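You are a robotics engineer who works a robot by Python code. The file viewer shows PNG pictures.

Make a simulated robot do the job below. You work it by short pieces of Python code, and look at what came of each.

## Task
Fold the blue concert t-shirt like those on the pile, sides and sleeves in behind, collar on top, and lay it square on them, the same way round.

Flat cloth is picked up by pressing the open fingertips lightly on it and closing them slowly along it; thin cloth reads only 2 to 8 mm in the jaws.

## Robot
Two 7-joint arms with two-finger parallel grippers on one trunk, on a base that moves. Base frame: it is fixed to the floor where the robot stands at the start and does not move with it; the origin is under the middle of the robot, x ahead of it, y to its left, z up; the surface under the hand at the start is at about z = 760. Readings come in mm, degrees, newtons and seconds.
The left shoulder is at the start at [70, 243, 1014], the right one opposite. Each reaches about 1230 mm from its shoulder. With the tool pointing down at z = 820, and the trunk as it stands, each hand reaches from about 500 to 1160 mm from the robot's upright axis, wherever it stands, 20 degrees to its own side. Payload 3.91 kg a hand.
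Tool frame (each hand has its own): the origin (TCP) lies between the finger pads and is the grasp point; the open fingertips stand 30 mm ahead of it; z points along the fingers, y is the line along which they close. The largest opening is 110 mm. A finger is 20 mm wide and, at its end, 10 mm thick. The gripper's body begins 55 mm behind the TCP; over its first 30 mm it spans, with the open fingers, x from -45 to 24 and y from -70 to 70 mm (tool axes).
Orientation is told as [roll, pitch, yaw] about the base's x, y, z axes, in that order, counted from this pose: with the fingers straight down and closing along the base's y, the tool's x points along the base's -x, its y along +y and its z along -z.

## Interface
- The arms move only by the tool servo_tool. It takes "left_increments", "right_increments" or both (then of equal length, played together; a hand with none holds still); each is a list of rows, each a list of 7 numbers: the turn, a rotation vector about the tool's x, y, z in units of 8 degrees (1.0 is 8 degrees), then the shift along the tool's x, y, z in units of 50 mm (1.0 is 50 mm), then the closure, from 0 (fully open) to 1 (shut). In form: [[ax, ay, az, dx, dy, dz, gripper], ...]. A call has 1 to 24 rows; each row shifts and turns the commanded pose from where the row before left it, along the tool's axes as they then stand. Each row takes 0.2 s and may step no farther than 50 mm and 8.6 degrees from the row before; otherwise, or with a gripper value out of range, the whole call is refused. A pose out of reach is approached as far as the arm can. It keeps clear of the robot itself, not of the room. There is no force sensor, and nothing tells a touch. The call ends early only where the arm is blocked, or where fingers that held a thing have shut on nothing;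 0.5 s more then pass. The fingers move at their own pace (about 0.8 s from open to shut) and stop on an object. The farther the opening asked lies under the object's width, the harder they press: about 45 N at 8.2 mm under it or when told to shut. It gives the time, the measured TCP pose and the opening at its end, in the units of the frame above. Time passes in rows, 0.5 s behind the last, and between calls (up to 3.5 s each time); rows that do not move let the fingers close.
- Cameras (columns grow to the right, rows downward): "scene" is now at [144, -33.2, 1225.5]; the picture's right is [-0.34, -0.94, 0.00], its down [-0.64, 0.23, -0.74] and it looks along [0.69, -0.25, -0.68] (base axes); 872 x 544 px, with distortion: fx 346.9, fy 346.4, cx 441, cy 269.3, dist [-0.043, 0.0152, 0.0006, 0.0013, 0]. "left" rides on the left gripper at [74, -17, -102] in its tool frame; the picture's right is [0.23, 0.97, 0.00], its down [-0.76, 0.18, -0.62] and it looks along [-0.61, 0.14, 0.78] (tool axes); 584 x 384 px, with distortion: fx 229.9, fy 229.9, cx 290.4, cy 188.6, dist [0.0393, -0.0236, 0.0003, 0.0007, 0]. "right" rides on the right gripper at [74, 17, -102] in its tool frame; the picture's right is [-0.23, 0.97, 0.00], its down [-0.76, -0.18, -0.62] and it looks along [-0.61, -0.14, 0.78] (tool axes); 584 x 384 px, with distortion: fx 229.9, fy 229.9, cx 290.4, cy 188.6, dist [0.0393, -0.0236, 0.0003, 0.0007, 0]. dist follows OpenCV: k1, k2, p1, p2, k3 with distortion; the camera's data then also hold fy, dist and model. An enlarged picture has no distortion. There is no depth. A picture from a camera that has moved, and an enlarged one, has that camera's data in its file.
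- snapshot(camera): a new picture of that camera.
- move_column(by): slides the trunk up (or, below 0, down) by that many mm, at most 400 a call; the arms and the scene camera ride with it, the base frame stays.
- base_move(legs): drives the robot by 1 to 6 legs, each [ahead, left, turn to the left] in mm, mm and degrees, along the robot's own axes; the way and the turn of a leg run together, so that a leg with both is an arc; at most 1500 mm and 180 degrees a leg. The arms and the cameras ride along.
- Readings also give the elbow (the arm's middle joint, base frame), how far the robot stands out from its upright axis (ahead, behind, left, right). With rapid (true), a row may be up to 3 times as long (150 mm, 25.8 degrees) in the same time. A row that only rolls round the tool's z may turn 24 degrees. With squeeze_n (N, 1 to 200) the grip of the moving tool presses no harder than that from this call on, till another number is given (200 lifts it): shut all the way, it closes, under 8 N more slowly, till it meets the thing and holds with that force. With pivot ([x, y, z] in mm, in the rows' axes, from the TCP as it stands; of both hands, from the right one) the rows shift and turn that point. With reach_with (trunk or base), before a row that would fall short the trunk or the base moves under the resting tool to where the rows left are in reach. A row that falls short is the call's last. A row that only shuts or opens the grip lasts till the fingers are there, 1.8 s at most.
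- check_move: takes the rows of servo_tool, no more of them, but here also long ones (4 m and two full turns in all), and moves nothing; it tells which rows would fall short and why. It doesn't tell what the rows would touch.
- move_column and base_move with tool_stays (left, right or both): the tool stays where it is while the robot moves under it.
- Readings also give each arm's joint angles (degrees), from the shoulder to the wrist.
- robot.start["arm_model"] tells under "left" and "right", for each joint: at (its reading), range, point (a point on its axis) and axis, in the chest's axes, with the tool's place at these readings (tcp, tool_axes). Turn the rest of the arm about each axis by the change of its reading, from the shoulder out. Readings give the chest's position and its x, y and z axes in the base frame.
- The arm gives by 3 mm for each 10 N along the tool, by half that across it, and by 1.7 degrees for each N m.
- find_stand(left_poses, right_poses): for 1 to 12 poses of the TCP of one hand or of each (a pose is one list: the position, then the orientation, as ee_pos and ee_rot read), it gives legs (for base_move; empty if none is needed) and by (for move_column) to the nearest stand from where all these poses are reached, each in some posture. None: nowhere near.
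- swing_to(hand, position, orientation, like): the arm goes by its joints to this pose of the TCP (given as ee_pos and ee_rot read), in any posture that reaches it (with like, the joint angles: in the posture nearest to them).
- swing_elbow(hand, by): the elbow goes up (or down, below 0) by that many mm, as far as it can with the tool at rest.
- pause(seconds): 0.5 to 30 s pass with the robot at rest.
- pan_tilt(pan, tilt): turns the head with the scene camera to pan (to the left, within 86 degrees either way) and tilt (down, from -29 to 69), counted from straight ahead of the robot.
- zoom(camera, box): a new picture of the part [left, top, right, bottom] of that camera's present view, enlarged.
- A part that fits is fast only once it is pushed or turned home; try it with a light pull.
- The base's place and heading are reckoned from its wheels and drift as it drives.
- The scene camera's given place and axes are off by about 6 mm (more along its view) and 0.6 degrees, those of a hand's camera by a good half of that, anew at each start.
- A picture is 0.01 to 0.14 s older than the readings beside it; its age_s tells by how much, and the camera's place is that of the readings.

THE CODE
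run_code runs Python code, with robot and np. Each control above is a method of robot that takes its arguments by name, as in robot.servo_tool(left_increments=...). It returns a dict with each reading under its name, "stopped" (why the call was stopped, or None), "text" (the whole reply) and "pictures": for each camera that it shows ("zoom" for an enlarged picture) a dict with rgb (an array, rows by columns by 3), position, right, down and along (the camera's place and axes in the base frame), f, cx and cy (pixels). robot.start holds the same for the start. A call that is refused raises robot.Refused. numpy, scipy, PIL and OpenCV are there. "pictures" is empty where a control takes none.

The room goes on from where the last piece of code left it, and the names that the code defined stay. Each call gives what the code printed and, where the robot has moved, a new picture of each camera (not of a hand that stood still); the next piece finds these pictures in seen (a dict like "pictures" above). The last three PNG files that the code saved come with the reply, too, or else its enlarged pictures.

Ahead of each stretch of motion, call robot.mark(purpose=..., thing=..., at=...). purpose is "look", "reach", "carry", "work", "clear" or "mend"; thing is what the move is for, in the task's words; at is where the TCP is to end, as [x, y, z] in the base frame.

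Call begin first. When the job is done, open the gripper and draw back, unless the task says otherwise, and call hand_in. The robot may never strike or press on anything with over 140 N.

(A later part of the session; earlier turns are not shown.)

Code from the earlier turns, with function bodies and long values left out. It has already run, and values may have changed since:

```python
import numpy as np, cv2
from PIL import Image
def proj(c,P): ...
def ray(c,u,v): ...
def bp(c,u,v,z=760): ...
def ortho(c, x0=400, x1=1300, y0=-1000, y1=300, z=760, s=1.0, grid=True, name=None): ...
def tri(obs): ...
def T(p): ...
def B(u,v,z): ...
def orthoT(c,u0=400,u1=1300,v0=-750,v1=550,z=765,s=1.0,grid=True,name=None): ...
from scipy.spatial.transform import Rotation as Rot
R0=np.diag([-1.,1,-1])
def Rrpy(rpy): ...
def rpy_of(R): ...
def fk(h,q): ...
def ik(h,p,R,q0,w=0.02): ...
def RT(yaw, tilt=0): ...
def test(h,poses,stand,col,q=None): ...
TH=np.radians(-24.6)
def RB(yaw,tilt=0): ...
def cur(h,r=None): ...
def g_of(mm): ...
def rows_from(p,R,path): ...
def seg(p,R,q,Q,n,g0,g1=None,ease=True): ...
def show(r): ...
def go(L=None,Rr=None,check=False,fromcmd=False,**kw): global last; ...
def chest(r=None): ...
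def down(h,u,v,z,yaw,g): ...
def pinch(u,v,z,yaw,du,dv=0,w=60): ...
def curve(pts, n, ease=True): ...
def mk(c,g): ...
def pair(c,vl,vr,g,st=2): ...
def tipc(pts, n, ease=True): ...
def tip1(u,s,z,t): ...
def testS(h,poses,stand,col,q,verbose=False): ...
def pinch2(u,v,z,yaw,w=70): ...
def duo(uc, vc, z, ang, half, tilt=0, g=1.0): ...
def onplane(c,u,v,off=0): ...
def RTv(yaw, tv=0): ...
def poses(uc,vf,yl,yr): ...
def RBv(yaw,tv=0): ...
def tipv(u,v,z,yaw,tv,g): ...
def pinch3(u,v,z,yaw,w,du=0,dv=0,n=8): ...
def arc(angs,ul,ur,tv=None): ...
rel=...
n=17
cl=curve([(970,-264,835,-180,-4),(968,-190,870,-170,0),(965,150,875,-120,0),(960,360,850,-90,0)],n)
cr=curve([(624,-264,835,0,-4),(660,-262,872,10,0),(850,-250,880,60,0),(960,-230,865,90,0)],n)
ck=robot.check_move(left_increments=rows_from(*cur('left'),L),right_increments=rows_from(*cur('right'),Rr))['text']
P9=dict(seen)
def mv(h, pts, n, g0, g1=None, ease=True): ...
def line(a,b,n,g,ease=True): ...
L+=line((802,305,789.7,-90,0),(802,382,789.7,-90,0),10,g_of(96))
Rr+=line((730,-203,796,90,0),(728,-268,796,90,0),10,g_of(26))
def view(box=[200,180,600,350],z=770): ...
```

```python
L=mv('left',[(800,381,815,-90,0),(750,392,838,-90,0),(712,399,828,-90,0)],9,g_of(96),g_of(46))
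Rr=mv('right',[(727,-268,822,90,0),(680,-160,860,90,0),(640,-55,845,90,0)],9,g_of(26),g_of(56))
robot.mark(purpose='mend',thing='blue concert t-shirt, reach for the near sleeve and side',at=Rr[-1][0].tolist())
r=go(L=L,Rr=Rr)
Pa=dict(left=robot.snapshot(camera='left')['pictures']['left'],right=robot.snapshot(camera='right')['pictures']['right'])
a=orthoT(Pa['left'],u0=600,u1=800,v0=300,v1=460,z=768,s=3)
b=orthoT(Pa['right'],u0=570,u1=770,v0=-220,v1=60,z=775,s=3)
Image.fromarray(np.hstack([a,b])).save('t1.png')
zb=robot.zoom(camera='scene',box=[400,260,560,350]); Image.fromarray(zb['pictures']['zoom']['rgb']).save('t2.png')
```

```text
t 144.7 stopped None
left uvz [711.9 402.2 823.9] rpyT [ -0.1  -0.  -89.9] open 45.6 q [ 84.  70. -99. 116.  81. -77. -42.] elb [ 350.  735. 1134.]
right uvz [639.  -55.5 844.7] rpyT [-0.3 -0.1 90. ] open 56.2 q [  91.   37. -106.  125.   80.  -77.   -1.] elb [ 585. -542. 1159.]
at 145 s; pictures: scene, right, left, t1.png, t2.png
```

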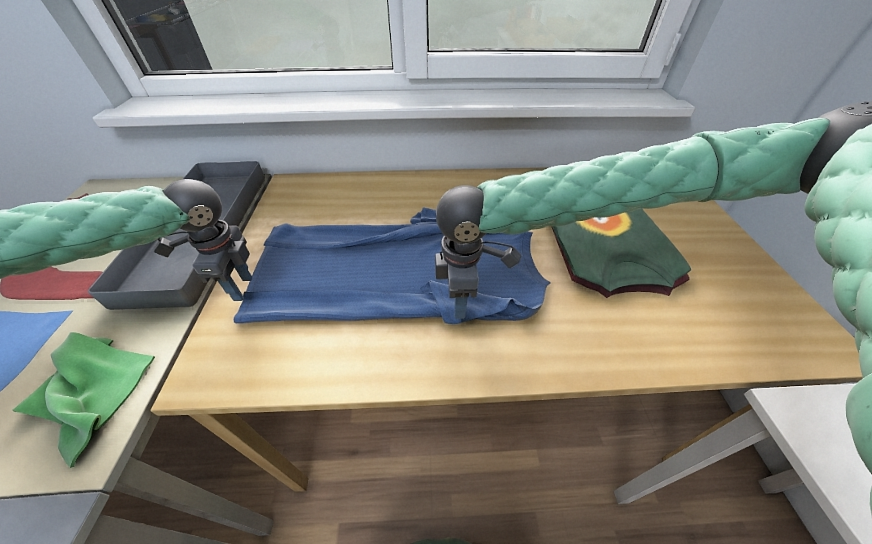

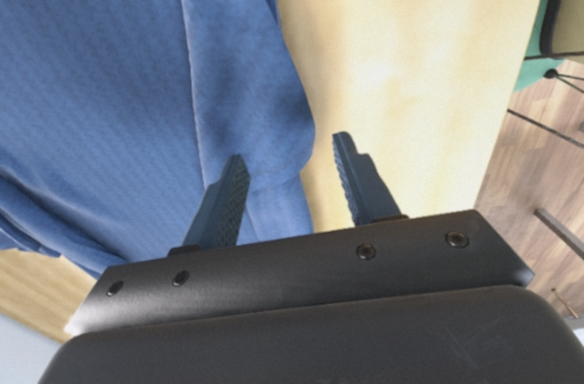

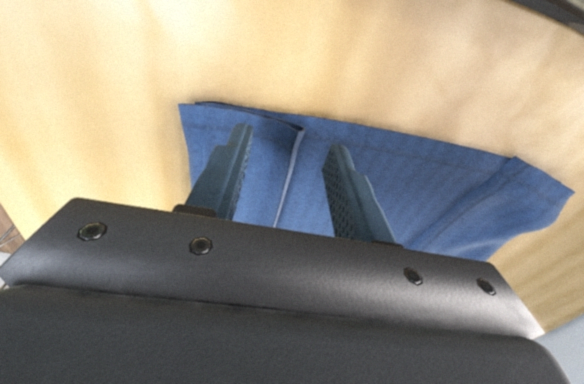

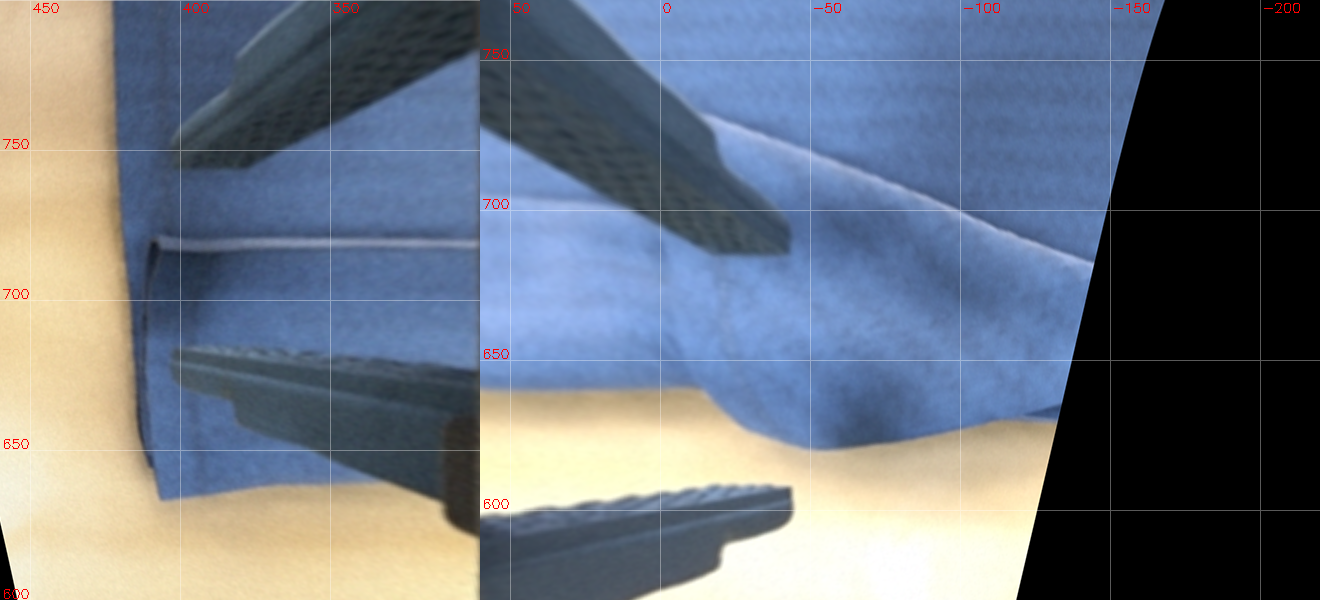

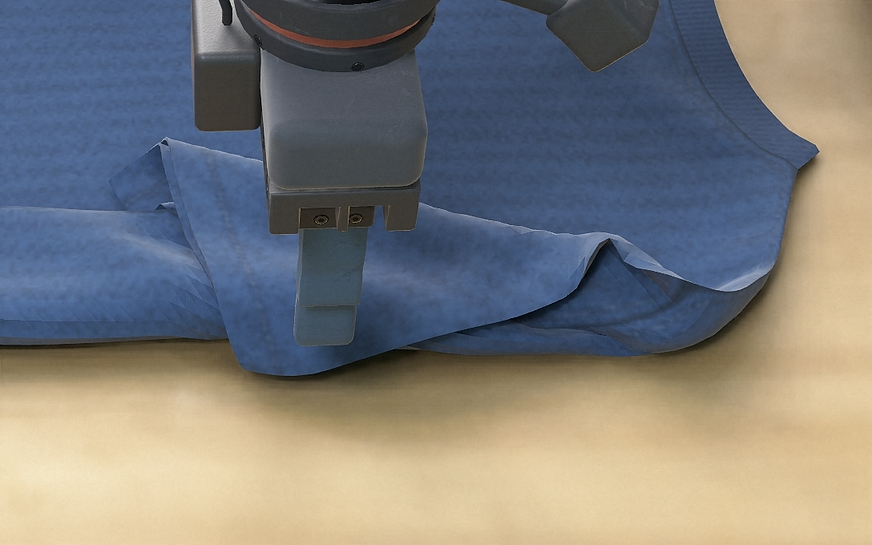

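```python
def P_(u,v,z,yaw,w): return (B(u,v,z),RB(yaw),g_of(w))
Rr=[P_(630,-55,832,90,76),P_(622,-55,818,90,92),P_(620,-55,808,90,92),P_(620,-55,804,90,92)]
for w in (83,74,65,56,48): Rr.append(P_(574+w/2,-55,803,90,w))
Rr+=[P_(598,-55,796,90,48),P_(598,-55,790,90,48),P_(598,-55,789,90,48)]
for w in (41,34,27,20,13,0,0): Rr.append(P_(598-(48-max(w,5))/4,-55,789,90,w))
L=[P_(712+(707-712)*t,402+(396-402)*t,824+(795.3-824)*(3*t*t-2*t**3),-90,46) for t in np.arange(1,11)/10]
L+=[P_(707,396,795.3,-90,46)]*2+[P_(707+(46-max(w,5))/4,396,795.3,-90,w) for w in (40,33,26,19,13,0,0)]
robot.mark(purpose='mend',thing='blue concert t-shirt, pinch the near sleeve tip and side edge',at=Rr[-1][0].tolist())
r=go(L=L,Rr=Rr)
za=robot.zoom(camera='right',box=[150,55,420,235])
zb=robot.zoom(camera='left',box=[150,55,420,235])
zb=robot.zoom(camera='scene',box=[400,260,560,360])
```

```text
t 148.8 stopped None
left uvz [717.7 396.  795.4] rpyT [  0.   -0.1 -90. ] open 6.9 q [  82.   68. -100.  115.   79.  -75.  -42.] elb [ 362.  729. 1122.]
right uvz [587.8 -55.  794.8] rpyT [-0.6 -0.4 90.3] open 3.6 q [  87.   37. -109.  129.   73.  -75.    5.] elb [ 584. -540. 1126.]
at 149 s; pictures: scene, right, left, 122_zoom.png, 123_zoom.png, 124_zoom.png
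```

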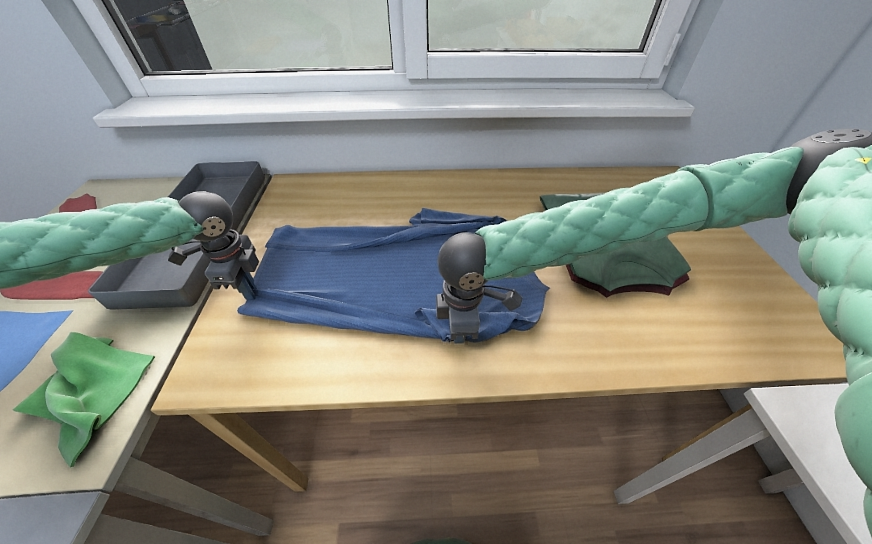

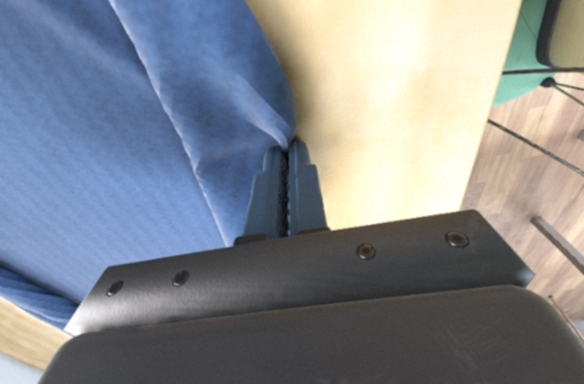

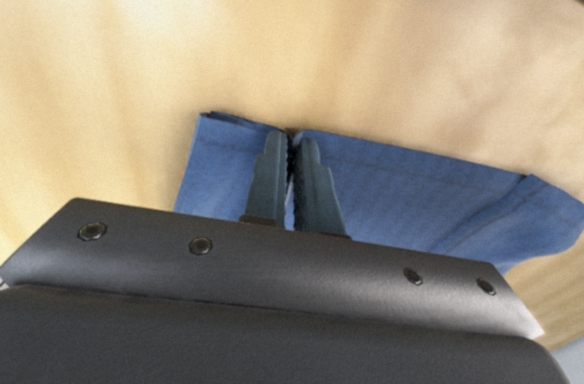

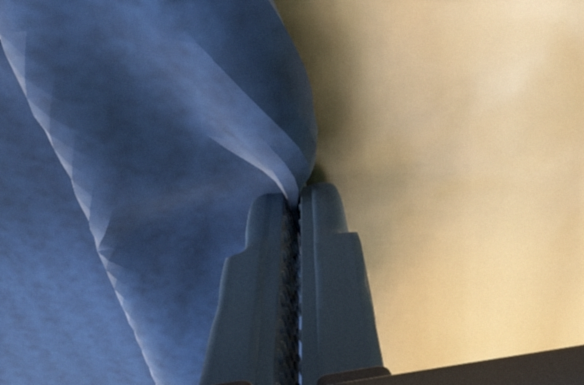

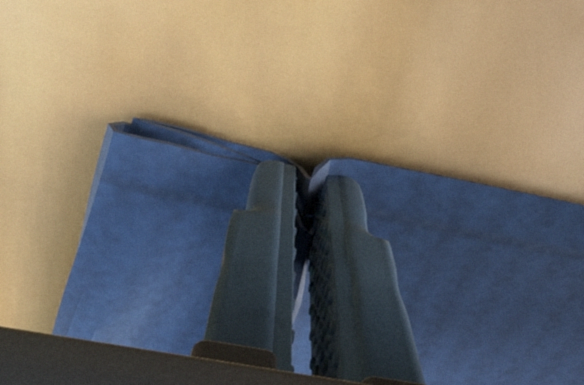

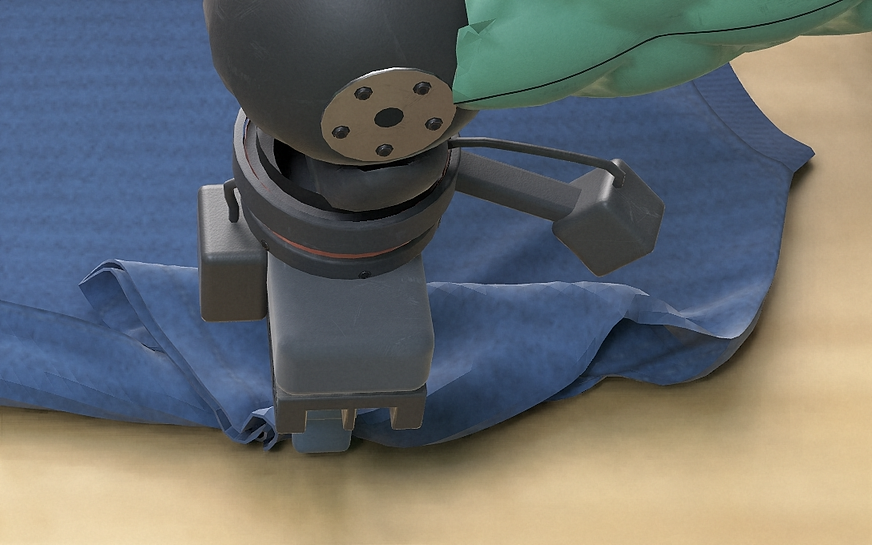

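```python
Rr=mv('right',[(590,-57,825,90,0),(612,-70,900,90,0)],7,1.0)
robot.mark(purpose='mend',thing='blue concert t-shirt, lift the near sleeve',at=Rr[-1][0].tolist())
r=go(Rr=Rr)
zb=robot.zoom(camera='scene',box=[390,240,590,365])
za=robot.zoom(camera='right',box=[100,20,440,240])
```

```text
t 150.7 stopped None
left uvz [717.7 396.  795.7] rpyT [  0.1   0.  -90. ] open 6.8 q [  82.   68. -100.  115.   79.  -75.  -42.] elb [ 361.  730. 1123.]
right uvz [612.2 -69.8 894.4] rpyT [ 0.5  0.6 89.8] open 3.4 q [  94.   40. -104.  130.   85.  -80.    1.] elb [ 571. -560. 1185.]
at 151 s; pictures: scene, right, 127_zoom.png, 128_zoom.png
```

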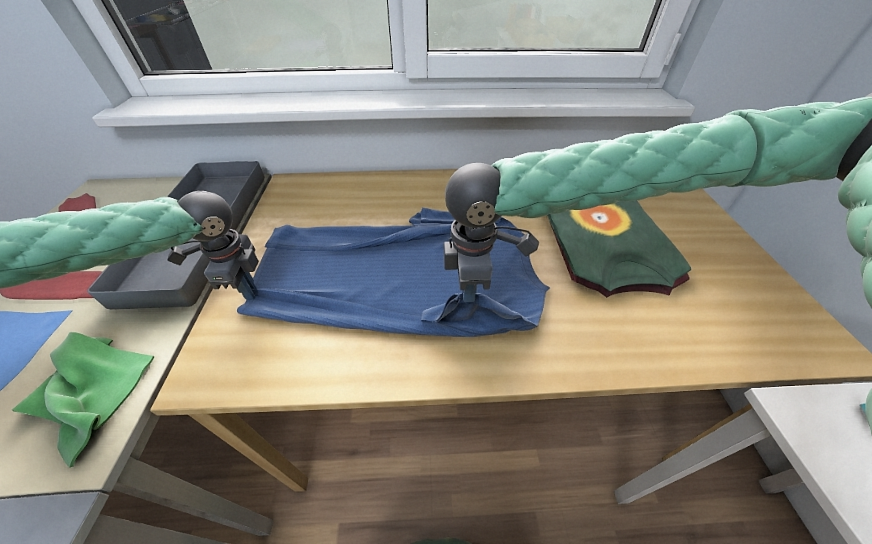

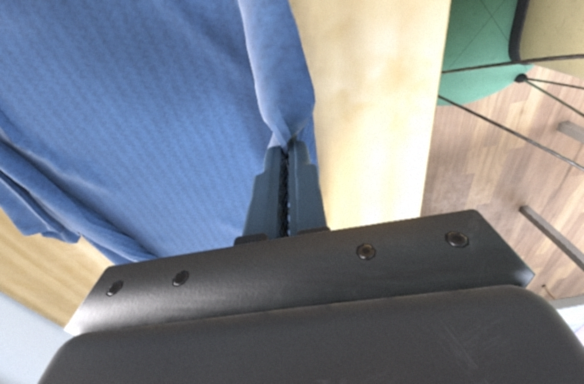

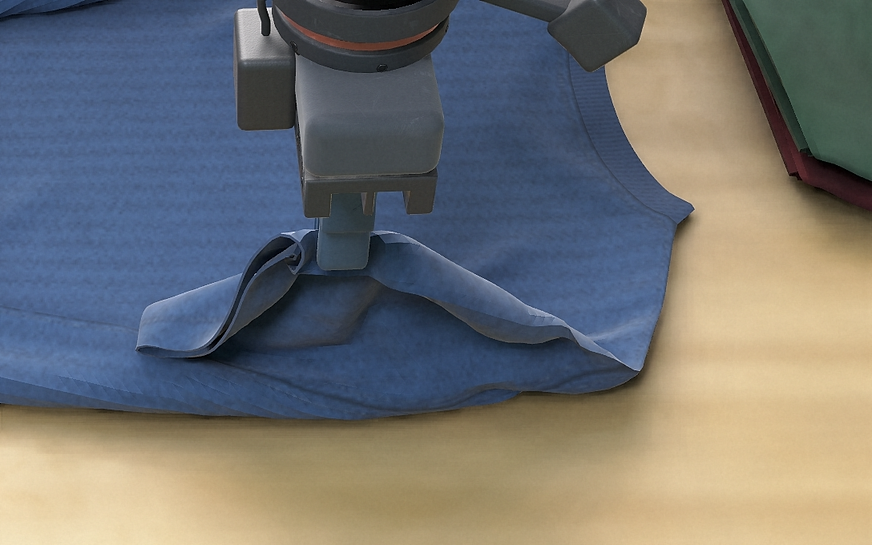

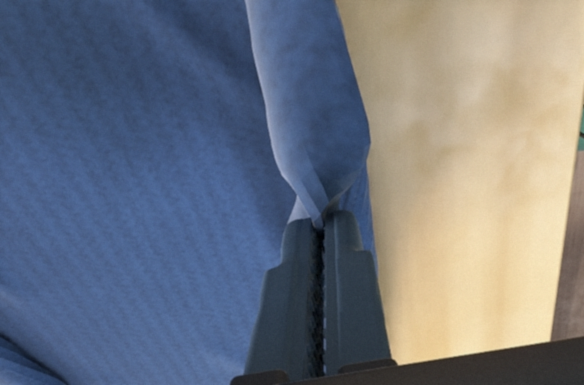

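```python
view(z=766)
sl=robot.snapshot(camera='left')['pictures']['left']; sr=robot.snapshot(camera='right')['pictures']['right']
a=orthoT(sl,u0=580,u1=1040,v0=300,v1=460,z=767,s=2); b=orthoT(sr,u0=580,u1=1040,v0=-300,v1=60,z=767,s=2)
Image.fromarray(np.hstack([a,b])).save('t2.png')
```

```text
at 151 s; pictures: t1.png, t2.png
```

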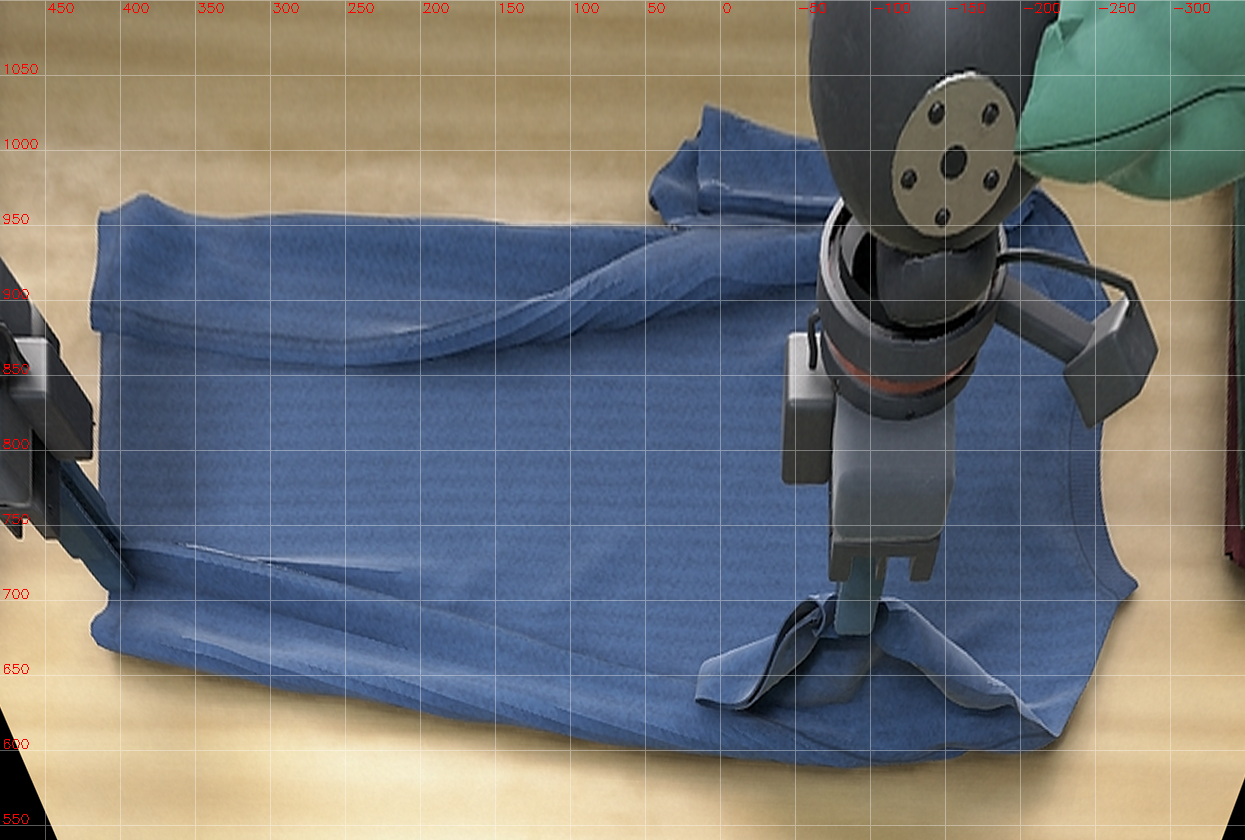

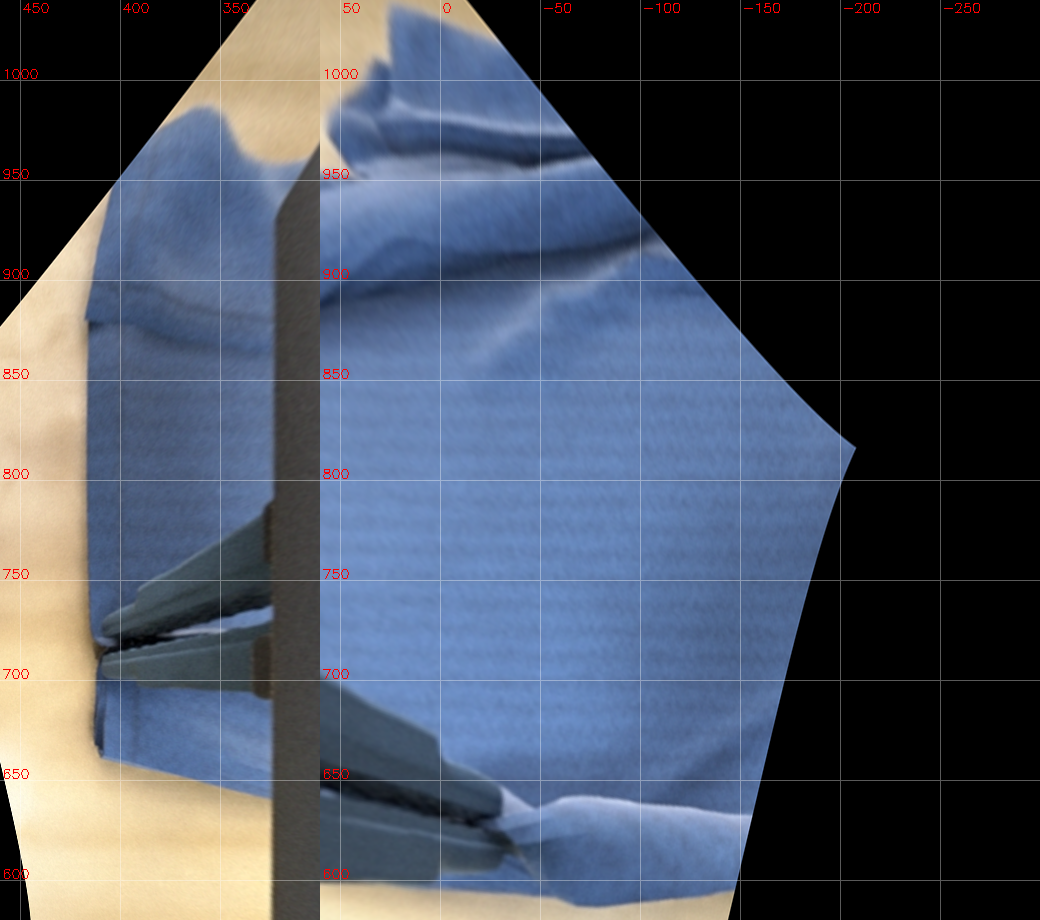

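```python
L=[P_(717.7-(w-7)/2,396,795.5,-90,w) for w in (14,22,30,38,46)]+[P_(697,396,803,-90,46),P_(690,396,817,-90,46),P_(672,396,826,-90,46),P_(655,396,826,-90,46),P_(648,396,822,-90,46)]
Rr=mv('right',[(628,-88,950,90,0),(650,-98,986,90,0)],10,1.0)
robot.mark(purpose='mend',thing='blue concert t-shirt, draw the near sleeve straight',at=Rr[-1][0].tolist())
r=go(L=L,Rr=Rr)
view(box=[200,180,600,370],z=768)
sl=robot.snapshot(camera='left')['pictures']['left']
orthoT(sl,u0=570,u1=800,v0=280,v1=460,z=770,s=3,name='t3.png');
```

```text
t 153.6 stopped None
left uvz [648.3 395.8 821.4] rpyT [ -0.1   0.1 -89.9] open 45.8 q [  84.   74. -101.  124.   78.  -77.  -38.] elb [ 310.  751. 1135.]
right uvz [649.9 -98.1 985.7] rpyT [ 0.1 -0.2 89.8] open 3.4 q [100.  44. -99. 127.  94. -84.  -7.] elb [ 544. -590. 1229.]
at 155 s; pictures: scene, right, left, t1.png, t2.png, t3.png
```

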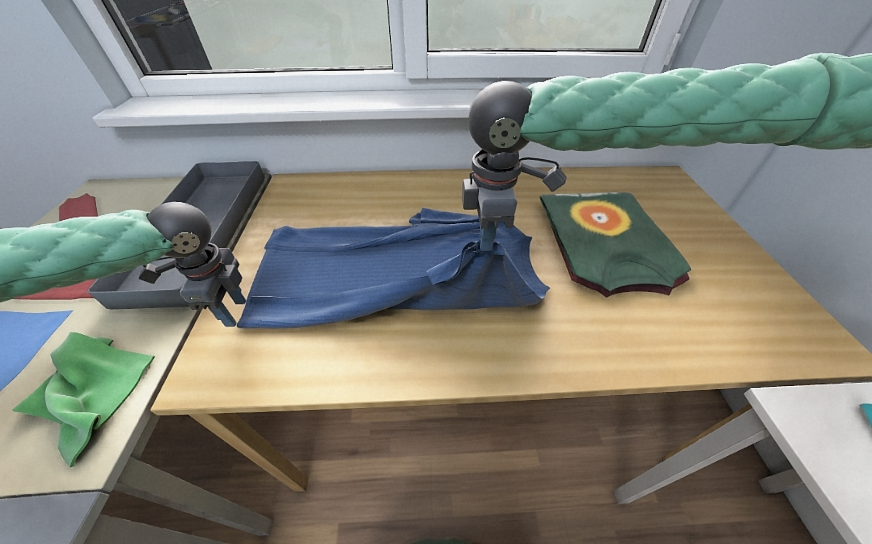

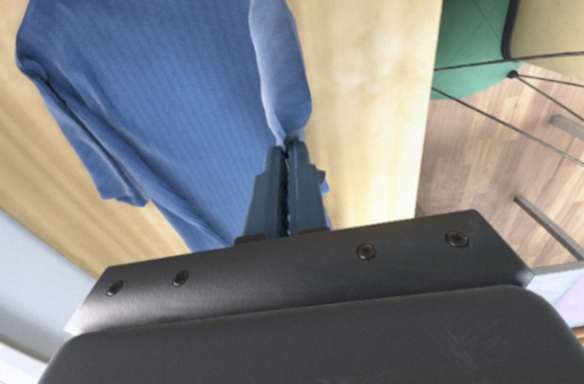

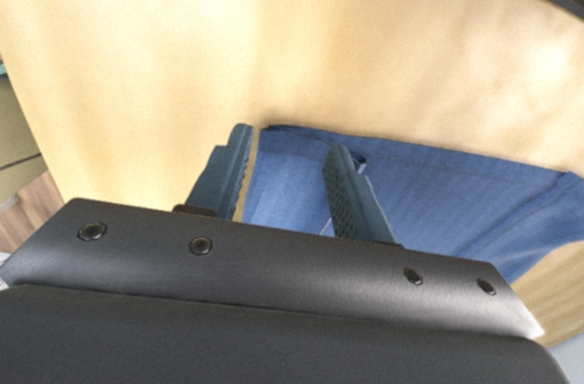

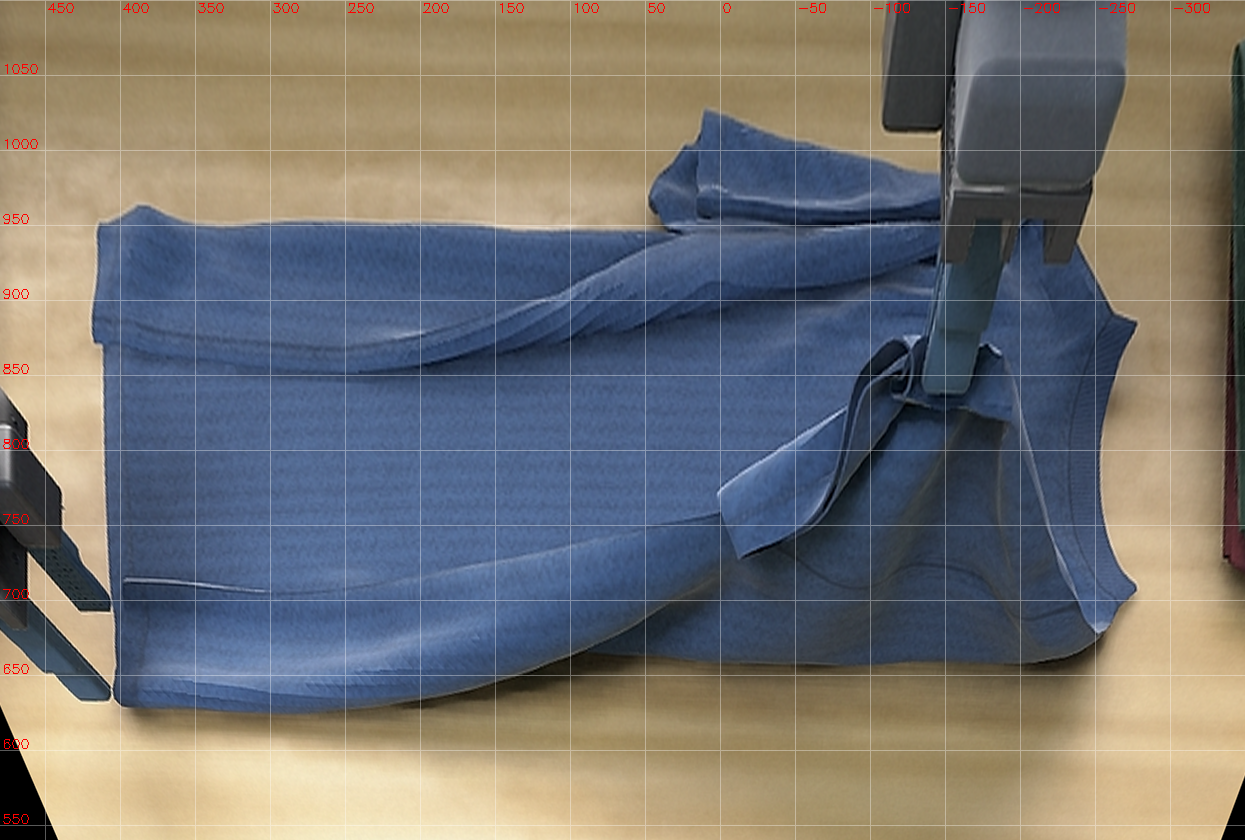

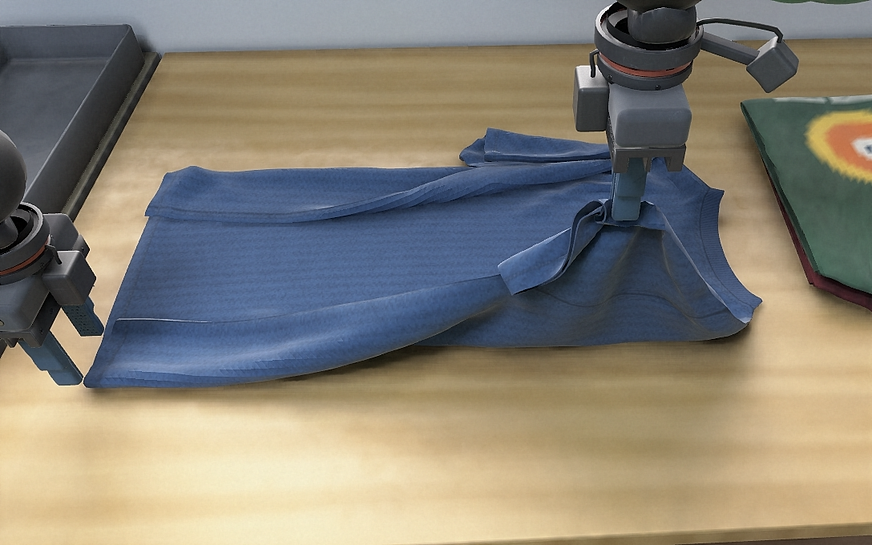

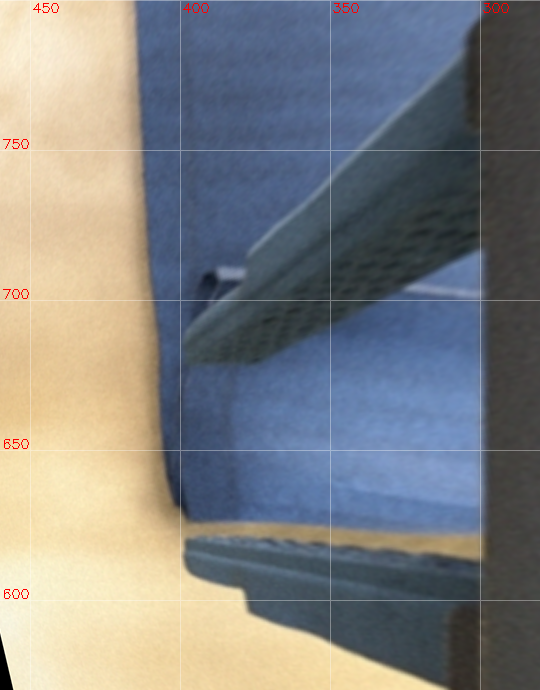

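```python
L=mv('left',[(680,384,818,-90,0),(698,380,806,-90,0)],5,g_of(46),g_of(42))+[P_(698,380,799,-90,42),P_(698,380,796,-90,42),P_(698,380,796,-90,42)]
L+=[P_(677+max(w,4)/2,380,796,-90,w) for w in (36,30,24,18,12,0,0)]
robot.mark(purpose='mend',thing='blue concert t-shirt, pinch the near side edge at the hem',at=L[-1][0].tolist())
r=go(L=L)
zb=robot.zoom(camera='left',box=[180,65,420,215])
```

```text
t 157.6 stopped None
left uvz [679.  379.8 796.7] rpyT [  0.1  -0.2 -90. ] open 4.0 q [  81.   70. -100.  120.   78.  -76.  -38.] elb [ 345.  736. 1122.]
right uvz [649.9 -98.2 985.7] rpyT [ 0.1 -0.2 89.8] open 3.4 q [100.  44. -99. 127.  94. -84.  -7.] elb [ 544. -590. 1229.]
at 158 s; pictures: scene, left, 138_zoom.png
```

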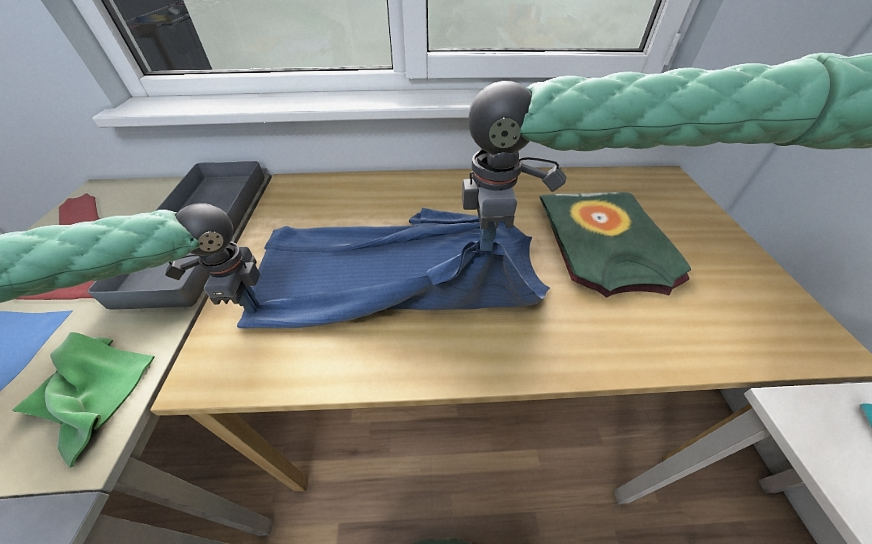

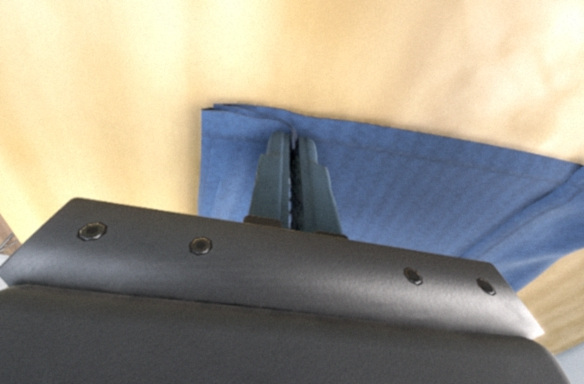

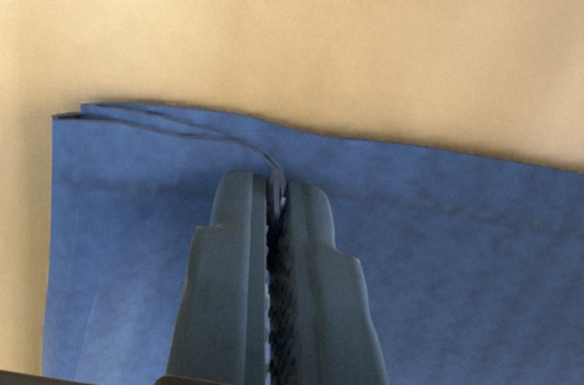

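```python
n=14
cr=tipc([(650,-98,956,90,0)]+[(650+193*np.cos(np.radians(a)),-100,764+191*np.sin(np.radians(a)),90,(90-a)*0.2) for a in (70,50,30,15)]+[(843,-100,777,90,18)],n)
cl=tipc([(679,380,767,-90,0),(678,384,800,-90,0),(686,388,825,-90,3),(710,391,812,-90,10),(728,392,779,-90,18)],n)
L=mk(cl,1.0); Rr=mk(cr,1.0)
robot.mark(purpose='mend',thing='blue concert t-shirt, fold the near side and sleeve in',at=Rr[-1][0].tolist())
r=go(L=L,Rr=Rr)
view(z=770)
```

```text
t 161.1 stopped None
left uvz [736.8 392.  806.6] rpyT [-17.8   0.2 -90.1] open 3.8 q [  83.   62. -100.  105.   94.  -88.  -47.] elb [ 414.  701. 1124.]
right uvz [852.2 -99.1 805.4] rpyT [17.8  0.  90.3] open 3.4 q [  86.   31. -102.   88.  102.  -85.  -35.] elb [ 613. -490. 1124.]
at 162 s; pictures: scene, right, left, t1.png, t2.png
```

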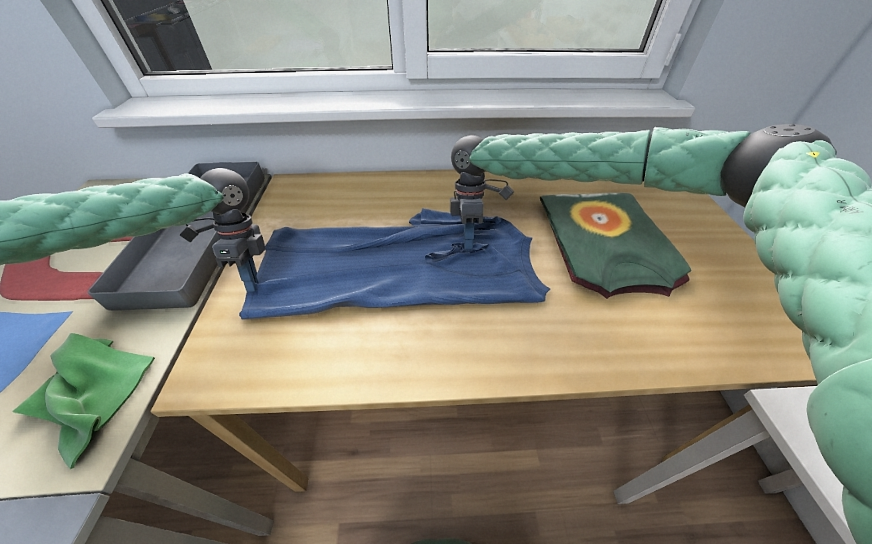

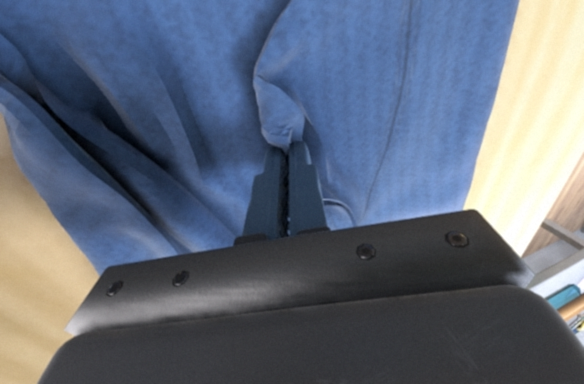

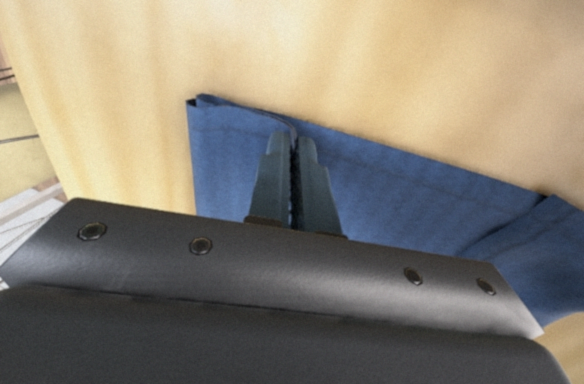

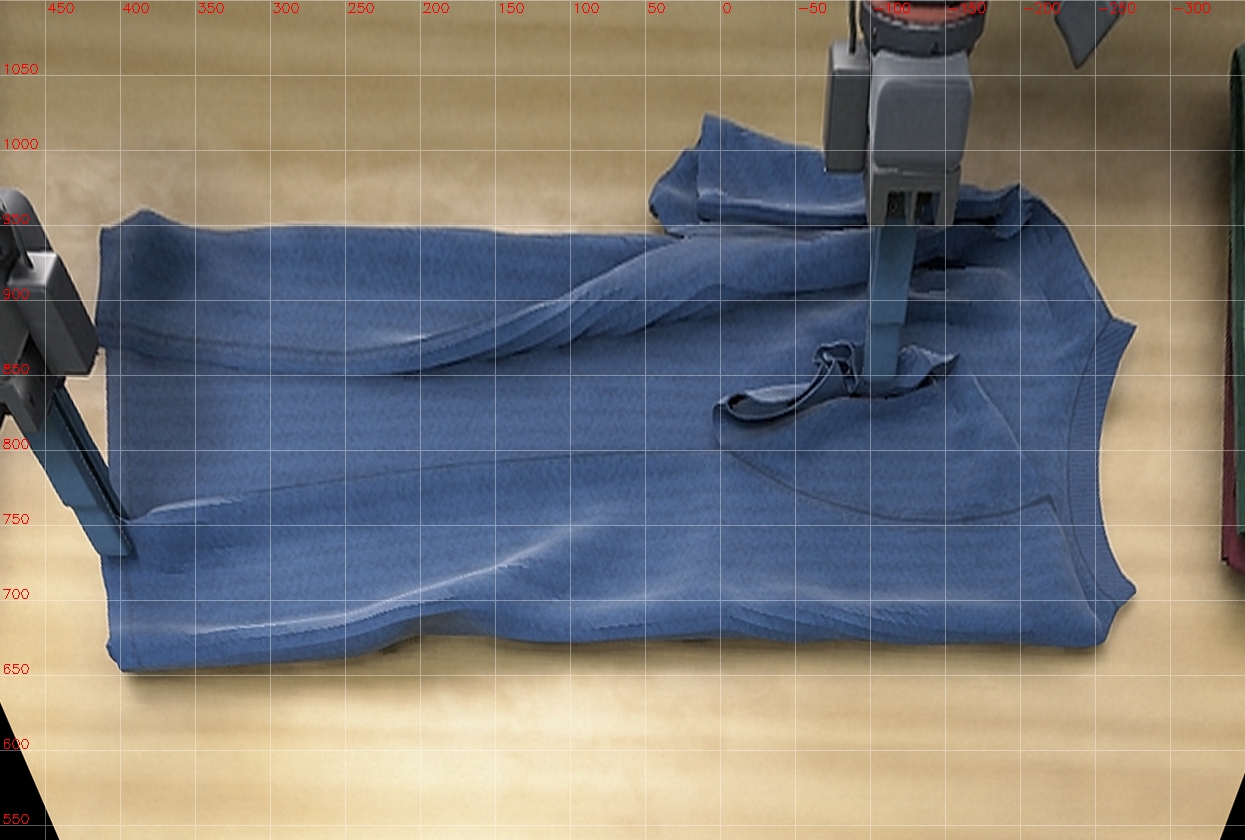

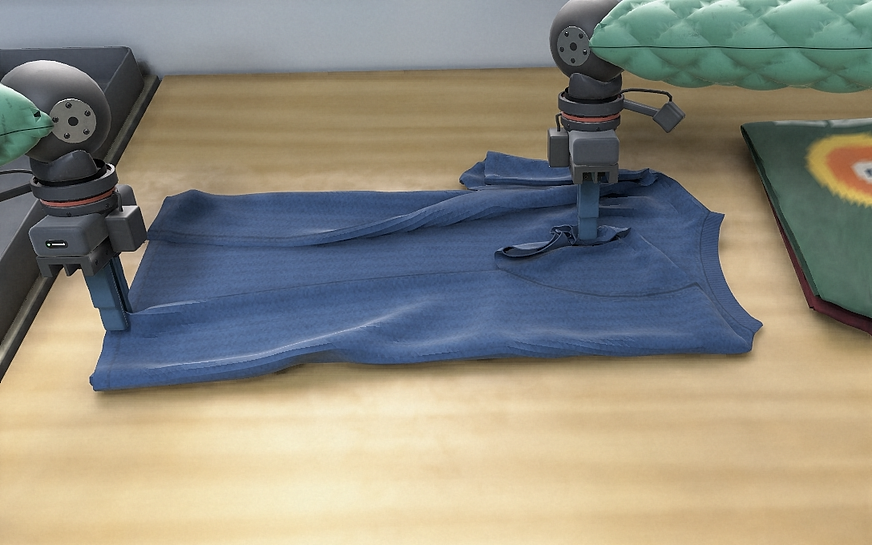

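```python
up=tipc([(843,-100,777,90,18),(818,-100,845,90,12),(750,-100,903,90,5),(690,-100,918,90,0),(655,-100,914,90,0)],10)
dn=tipc([(655,-100,914,90,0),(710,-100,902,90,2),(768,-100,858,90,6),(800,-100,810,90,9),(810,-100,777,90,10)],10)
Rr=mk(up,1.0)+mk(dn,1.0)
robot.mark(purpose='mend',thing='blue concert t-shirt, set the near crease to the width of the pile',at=Rr[-1][0].tolist())
r=go(Rr=Rr)
view(z=770)
```

```text
t 166.0 stopped None
left uvz [736.7 391.9 807.2] rpyT [-17.9   0.2 -90.1] open 3.8 q [  84.   62. -100.  105.   95.  -88.  -47.] elb [ 415.  700. 1126.]
right uvz [815.5 -99.8 806.4] rpyT [10.3 -0.1 89.9] open 3.4 q [  88.   35. -104.   98.   95.  -79.  -28.] elb [ 597. -519. 1136.]
at 166 s; pictures: scene, right, t1.png, t2.png
```

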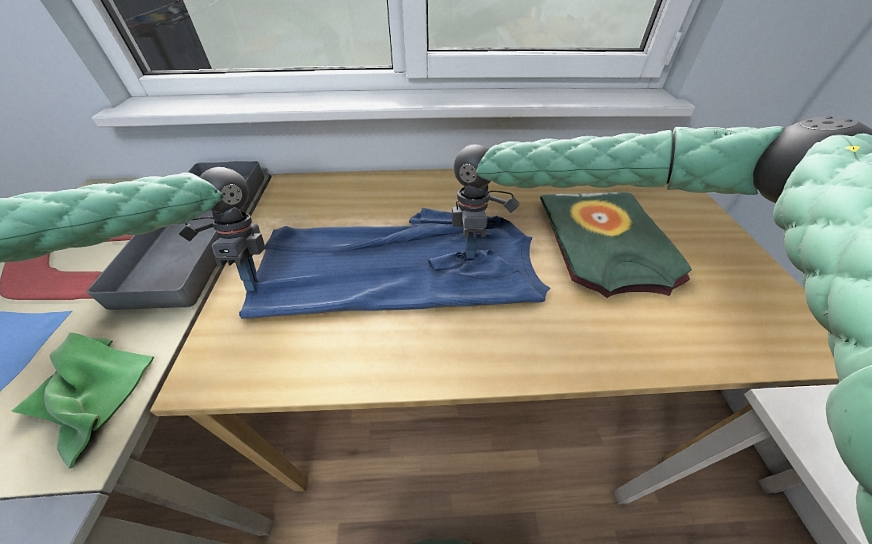

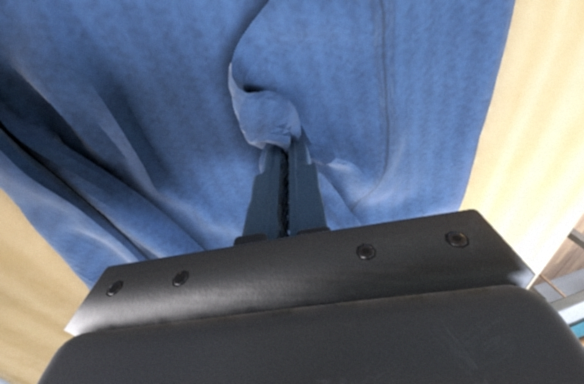

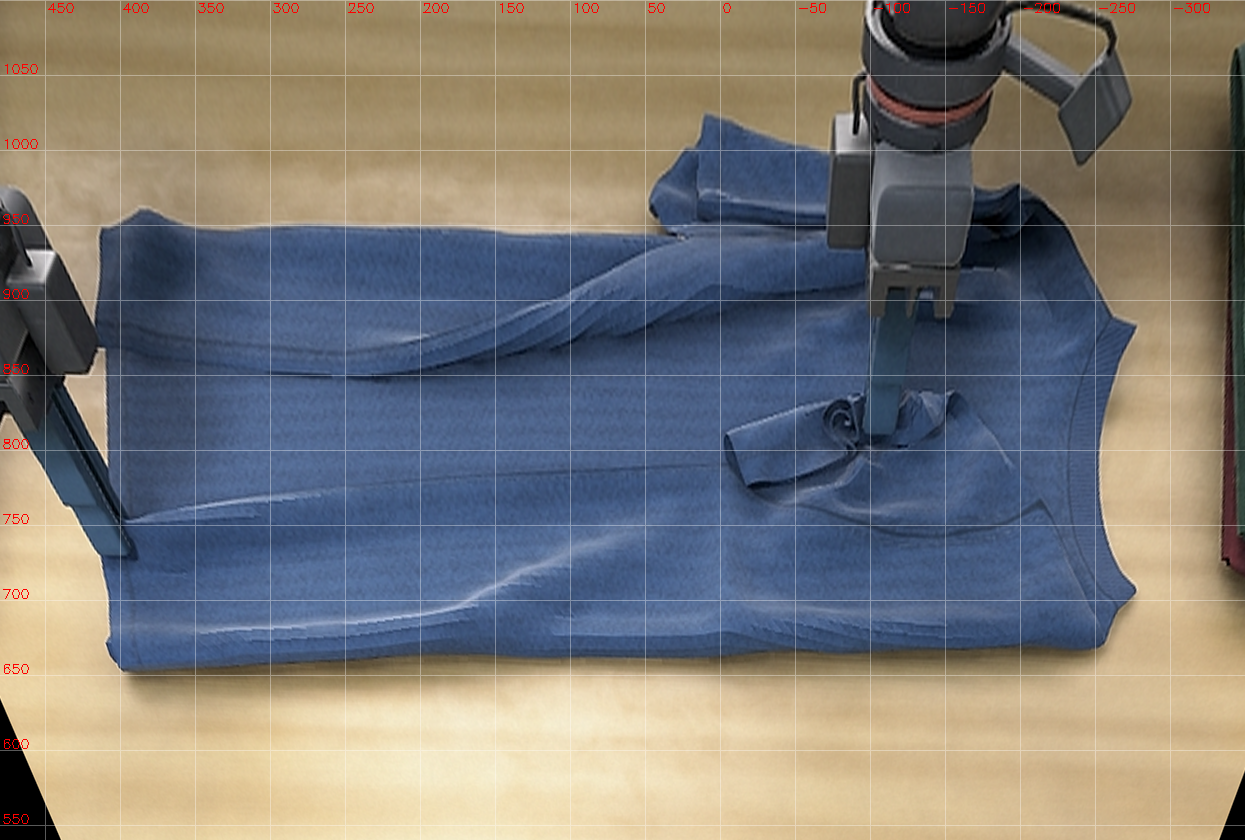

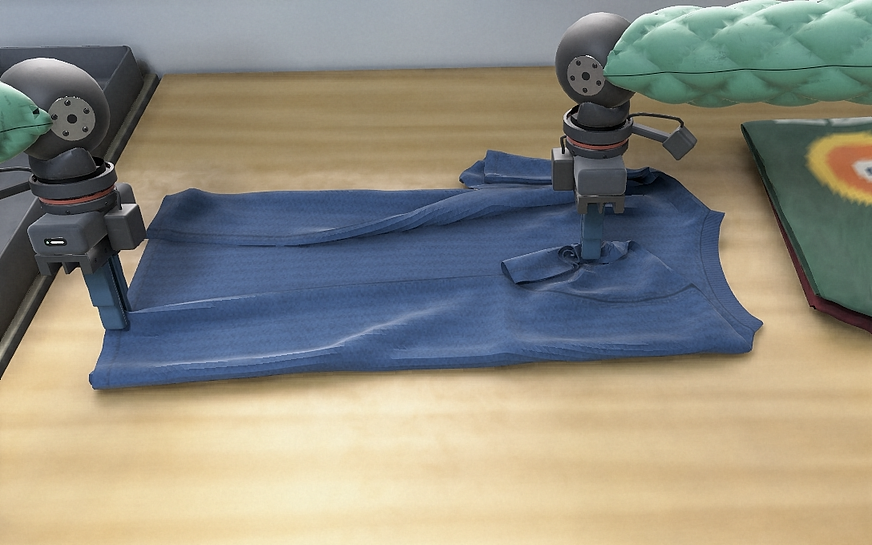

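```python
def tp(u,v,z,yaw,t,w): 
    return (B(u+30*np.sin(np.radians(t)),v,z+30*np.cos(np.radians(t))),RB(yaw,t),g_of(w))
Rr=[tp(818,-100,778,90,8,0),tp(829,-100,779,90,5,0),tp(836,-100,779,90,3,0),tp(838,-100,780,90,0,18),tp(840,-100,781,90,0,36),tp(848,-100,781,90,0,44),tp(862,-100,782,90,0,44),tp(878,-99,786,90,0,44),tp(892,-96,802,90,0,44),tp(905,-88,826,90,0,46)]
Rr+=mk(curve([(905,-88,856,90,0),(955,-50,868,90,0),(995,-12,848,90,0)],6),g_of(50))
L=[tp(728,392,778,-90,17,0)]*2+[tp(729,392,778,-90,15,14),tp(731,392,778,-90,13,26),tp(738,392,778,-90,10,32),tp(750,392,778,-90,8,34),tp(764,392,780,-90,5,36),tp(778,392,790,-90,3,38),tp(797,392,803,-90,1,40),tp(820,392,810,-90,0,42)]
L+=mk(curve([(820,392,840,-90,0),(860,392,838,-90,0),(885,392,824,-90,0)],6),g_of(44))
robot.mark(purpose='mend',thing='blue concert t-shirt, let go and reach for the far sleeve and side',at=Rr[-1][0].tolist())
r=go(L=L,Rr=Rr)
view(z=770)
Pb=dict(left=robot.snapshot(camera='left')['pictures']['left'],right=robot.snapshot(camera='right')['pictures']['right'])
a=orthoT(Pb['left'],u0=800,u1=1050,v0=300,v1=460,z=770,s=3)
b=orthoT(Pb['right'],u0=800,u1=1050,v0=-200,v1=100,z=775,s=3)
Image.fromarray(np.hstack([a,b])).save('t3.png')
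```

```text
t 169.7 stopped None
left uvz [885.  391.8 823.5] rpyT [ -0.1   0.2 -90.1] open 43.9 q [ 84.  55. -97.  93.  86. -78. -52.] elb [ 468.  663. 1126.]
right uvz [994.5 -11.9 848.5] rpyT [-0.1 -0.1 90. ] open 50.5 q [  89.   19. -101.   71.   92.  -78.  -37.] elb [ 655. -382. 1145.]
at 170 s; pictures: scene, right, left, t1.png, t2.png, t3.png
```

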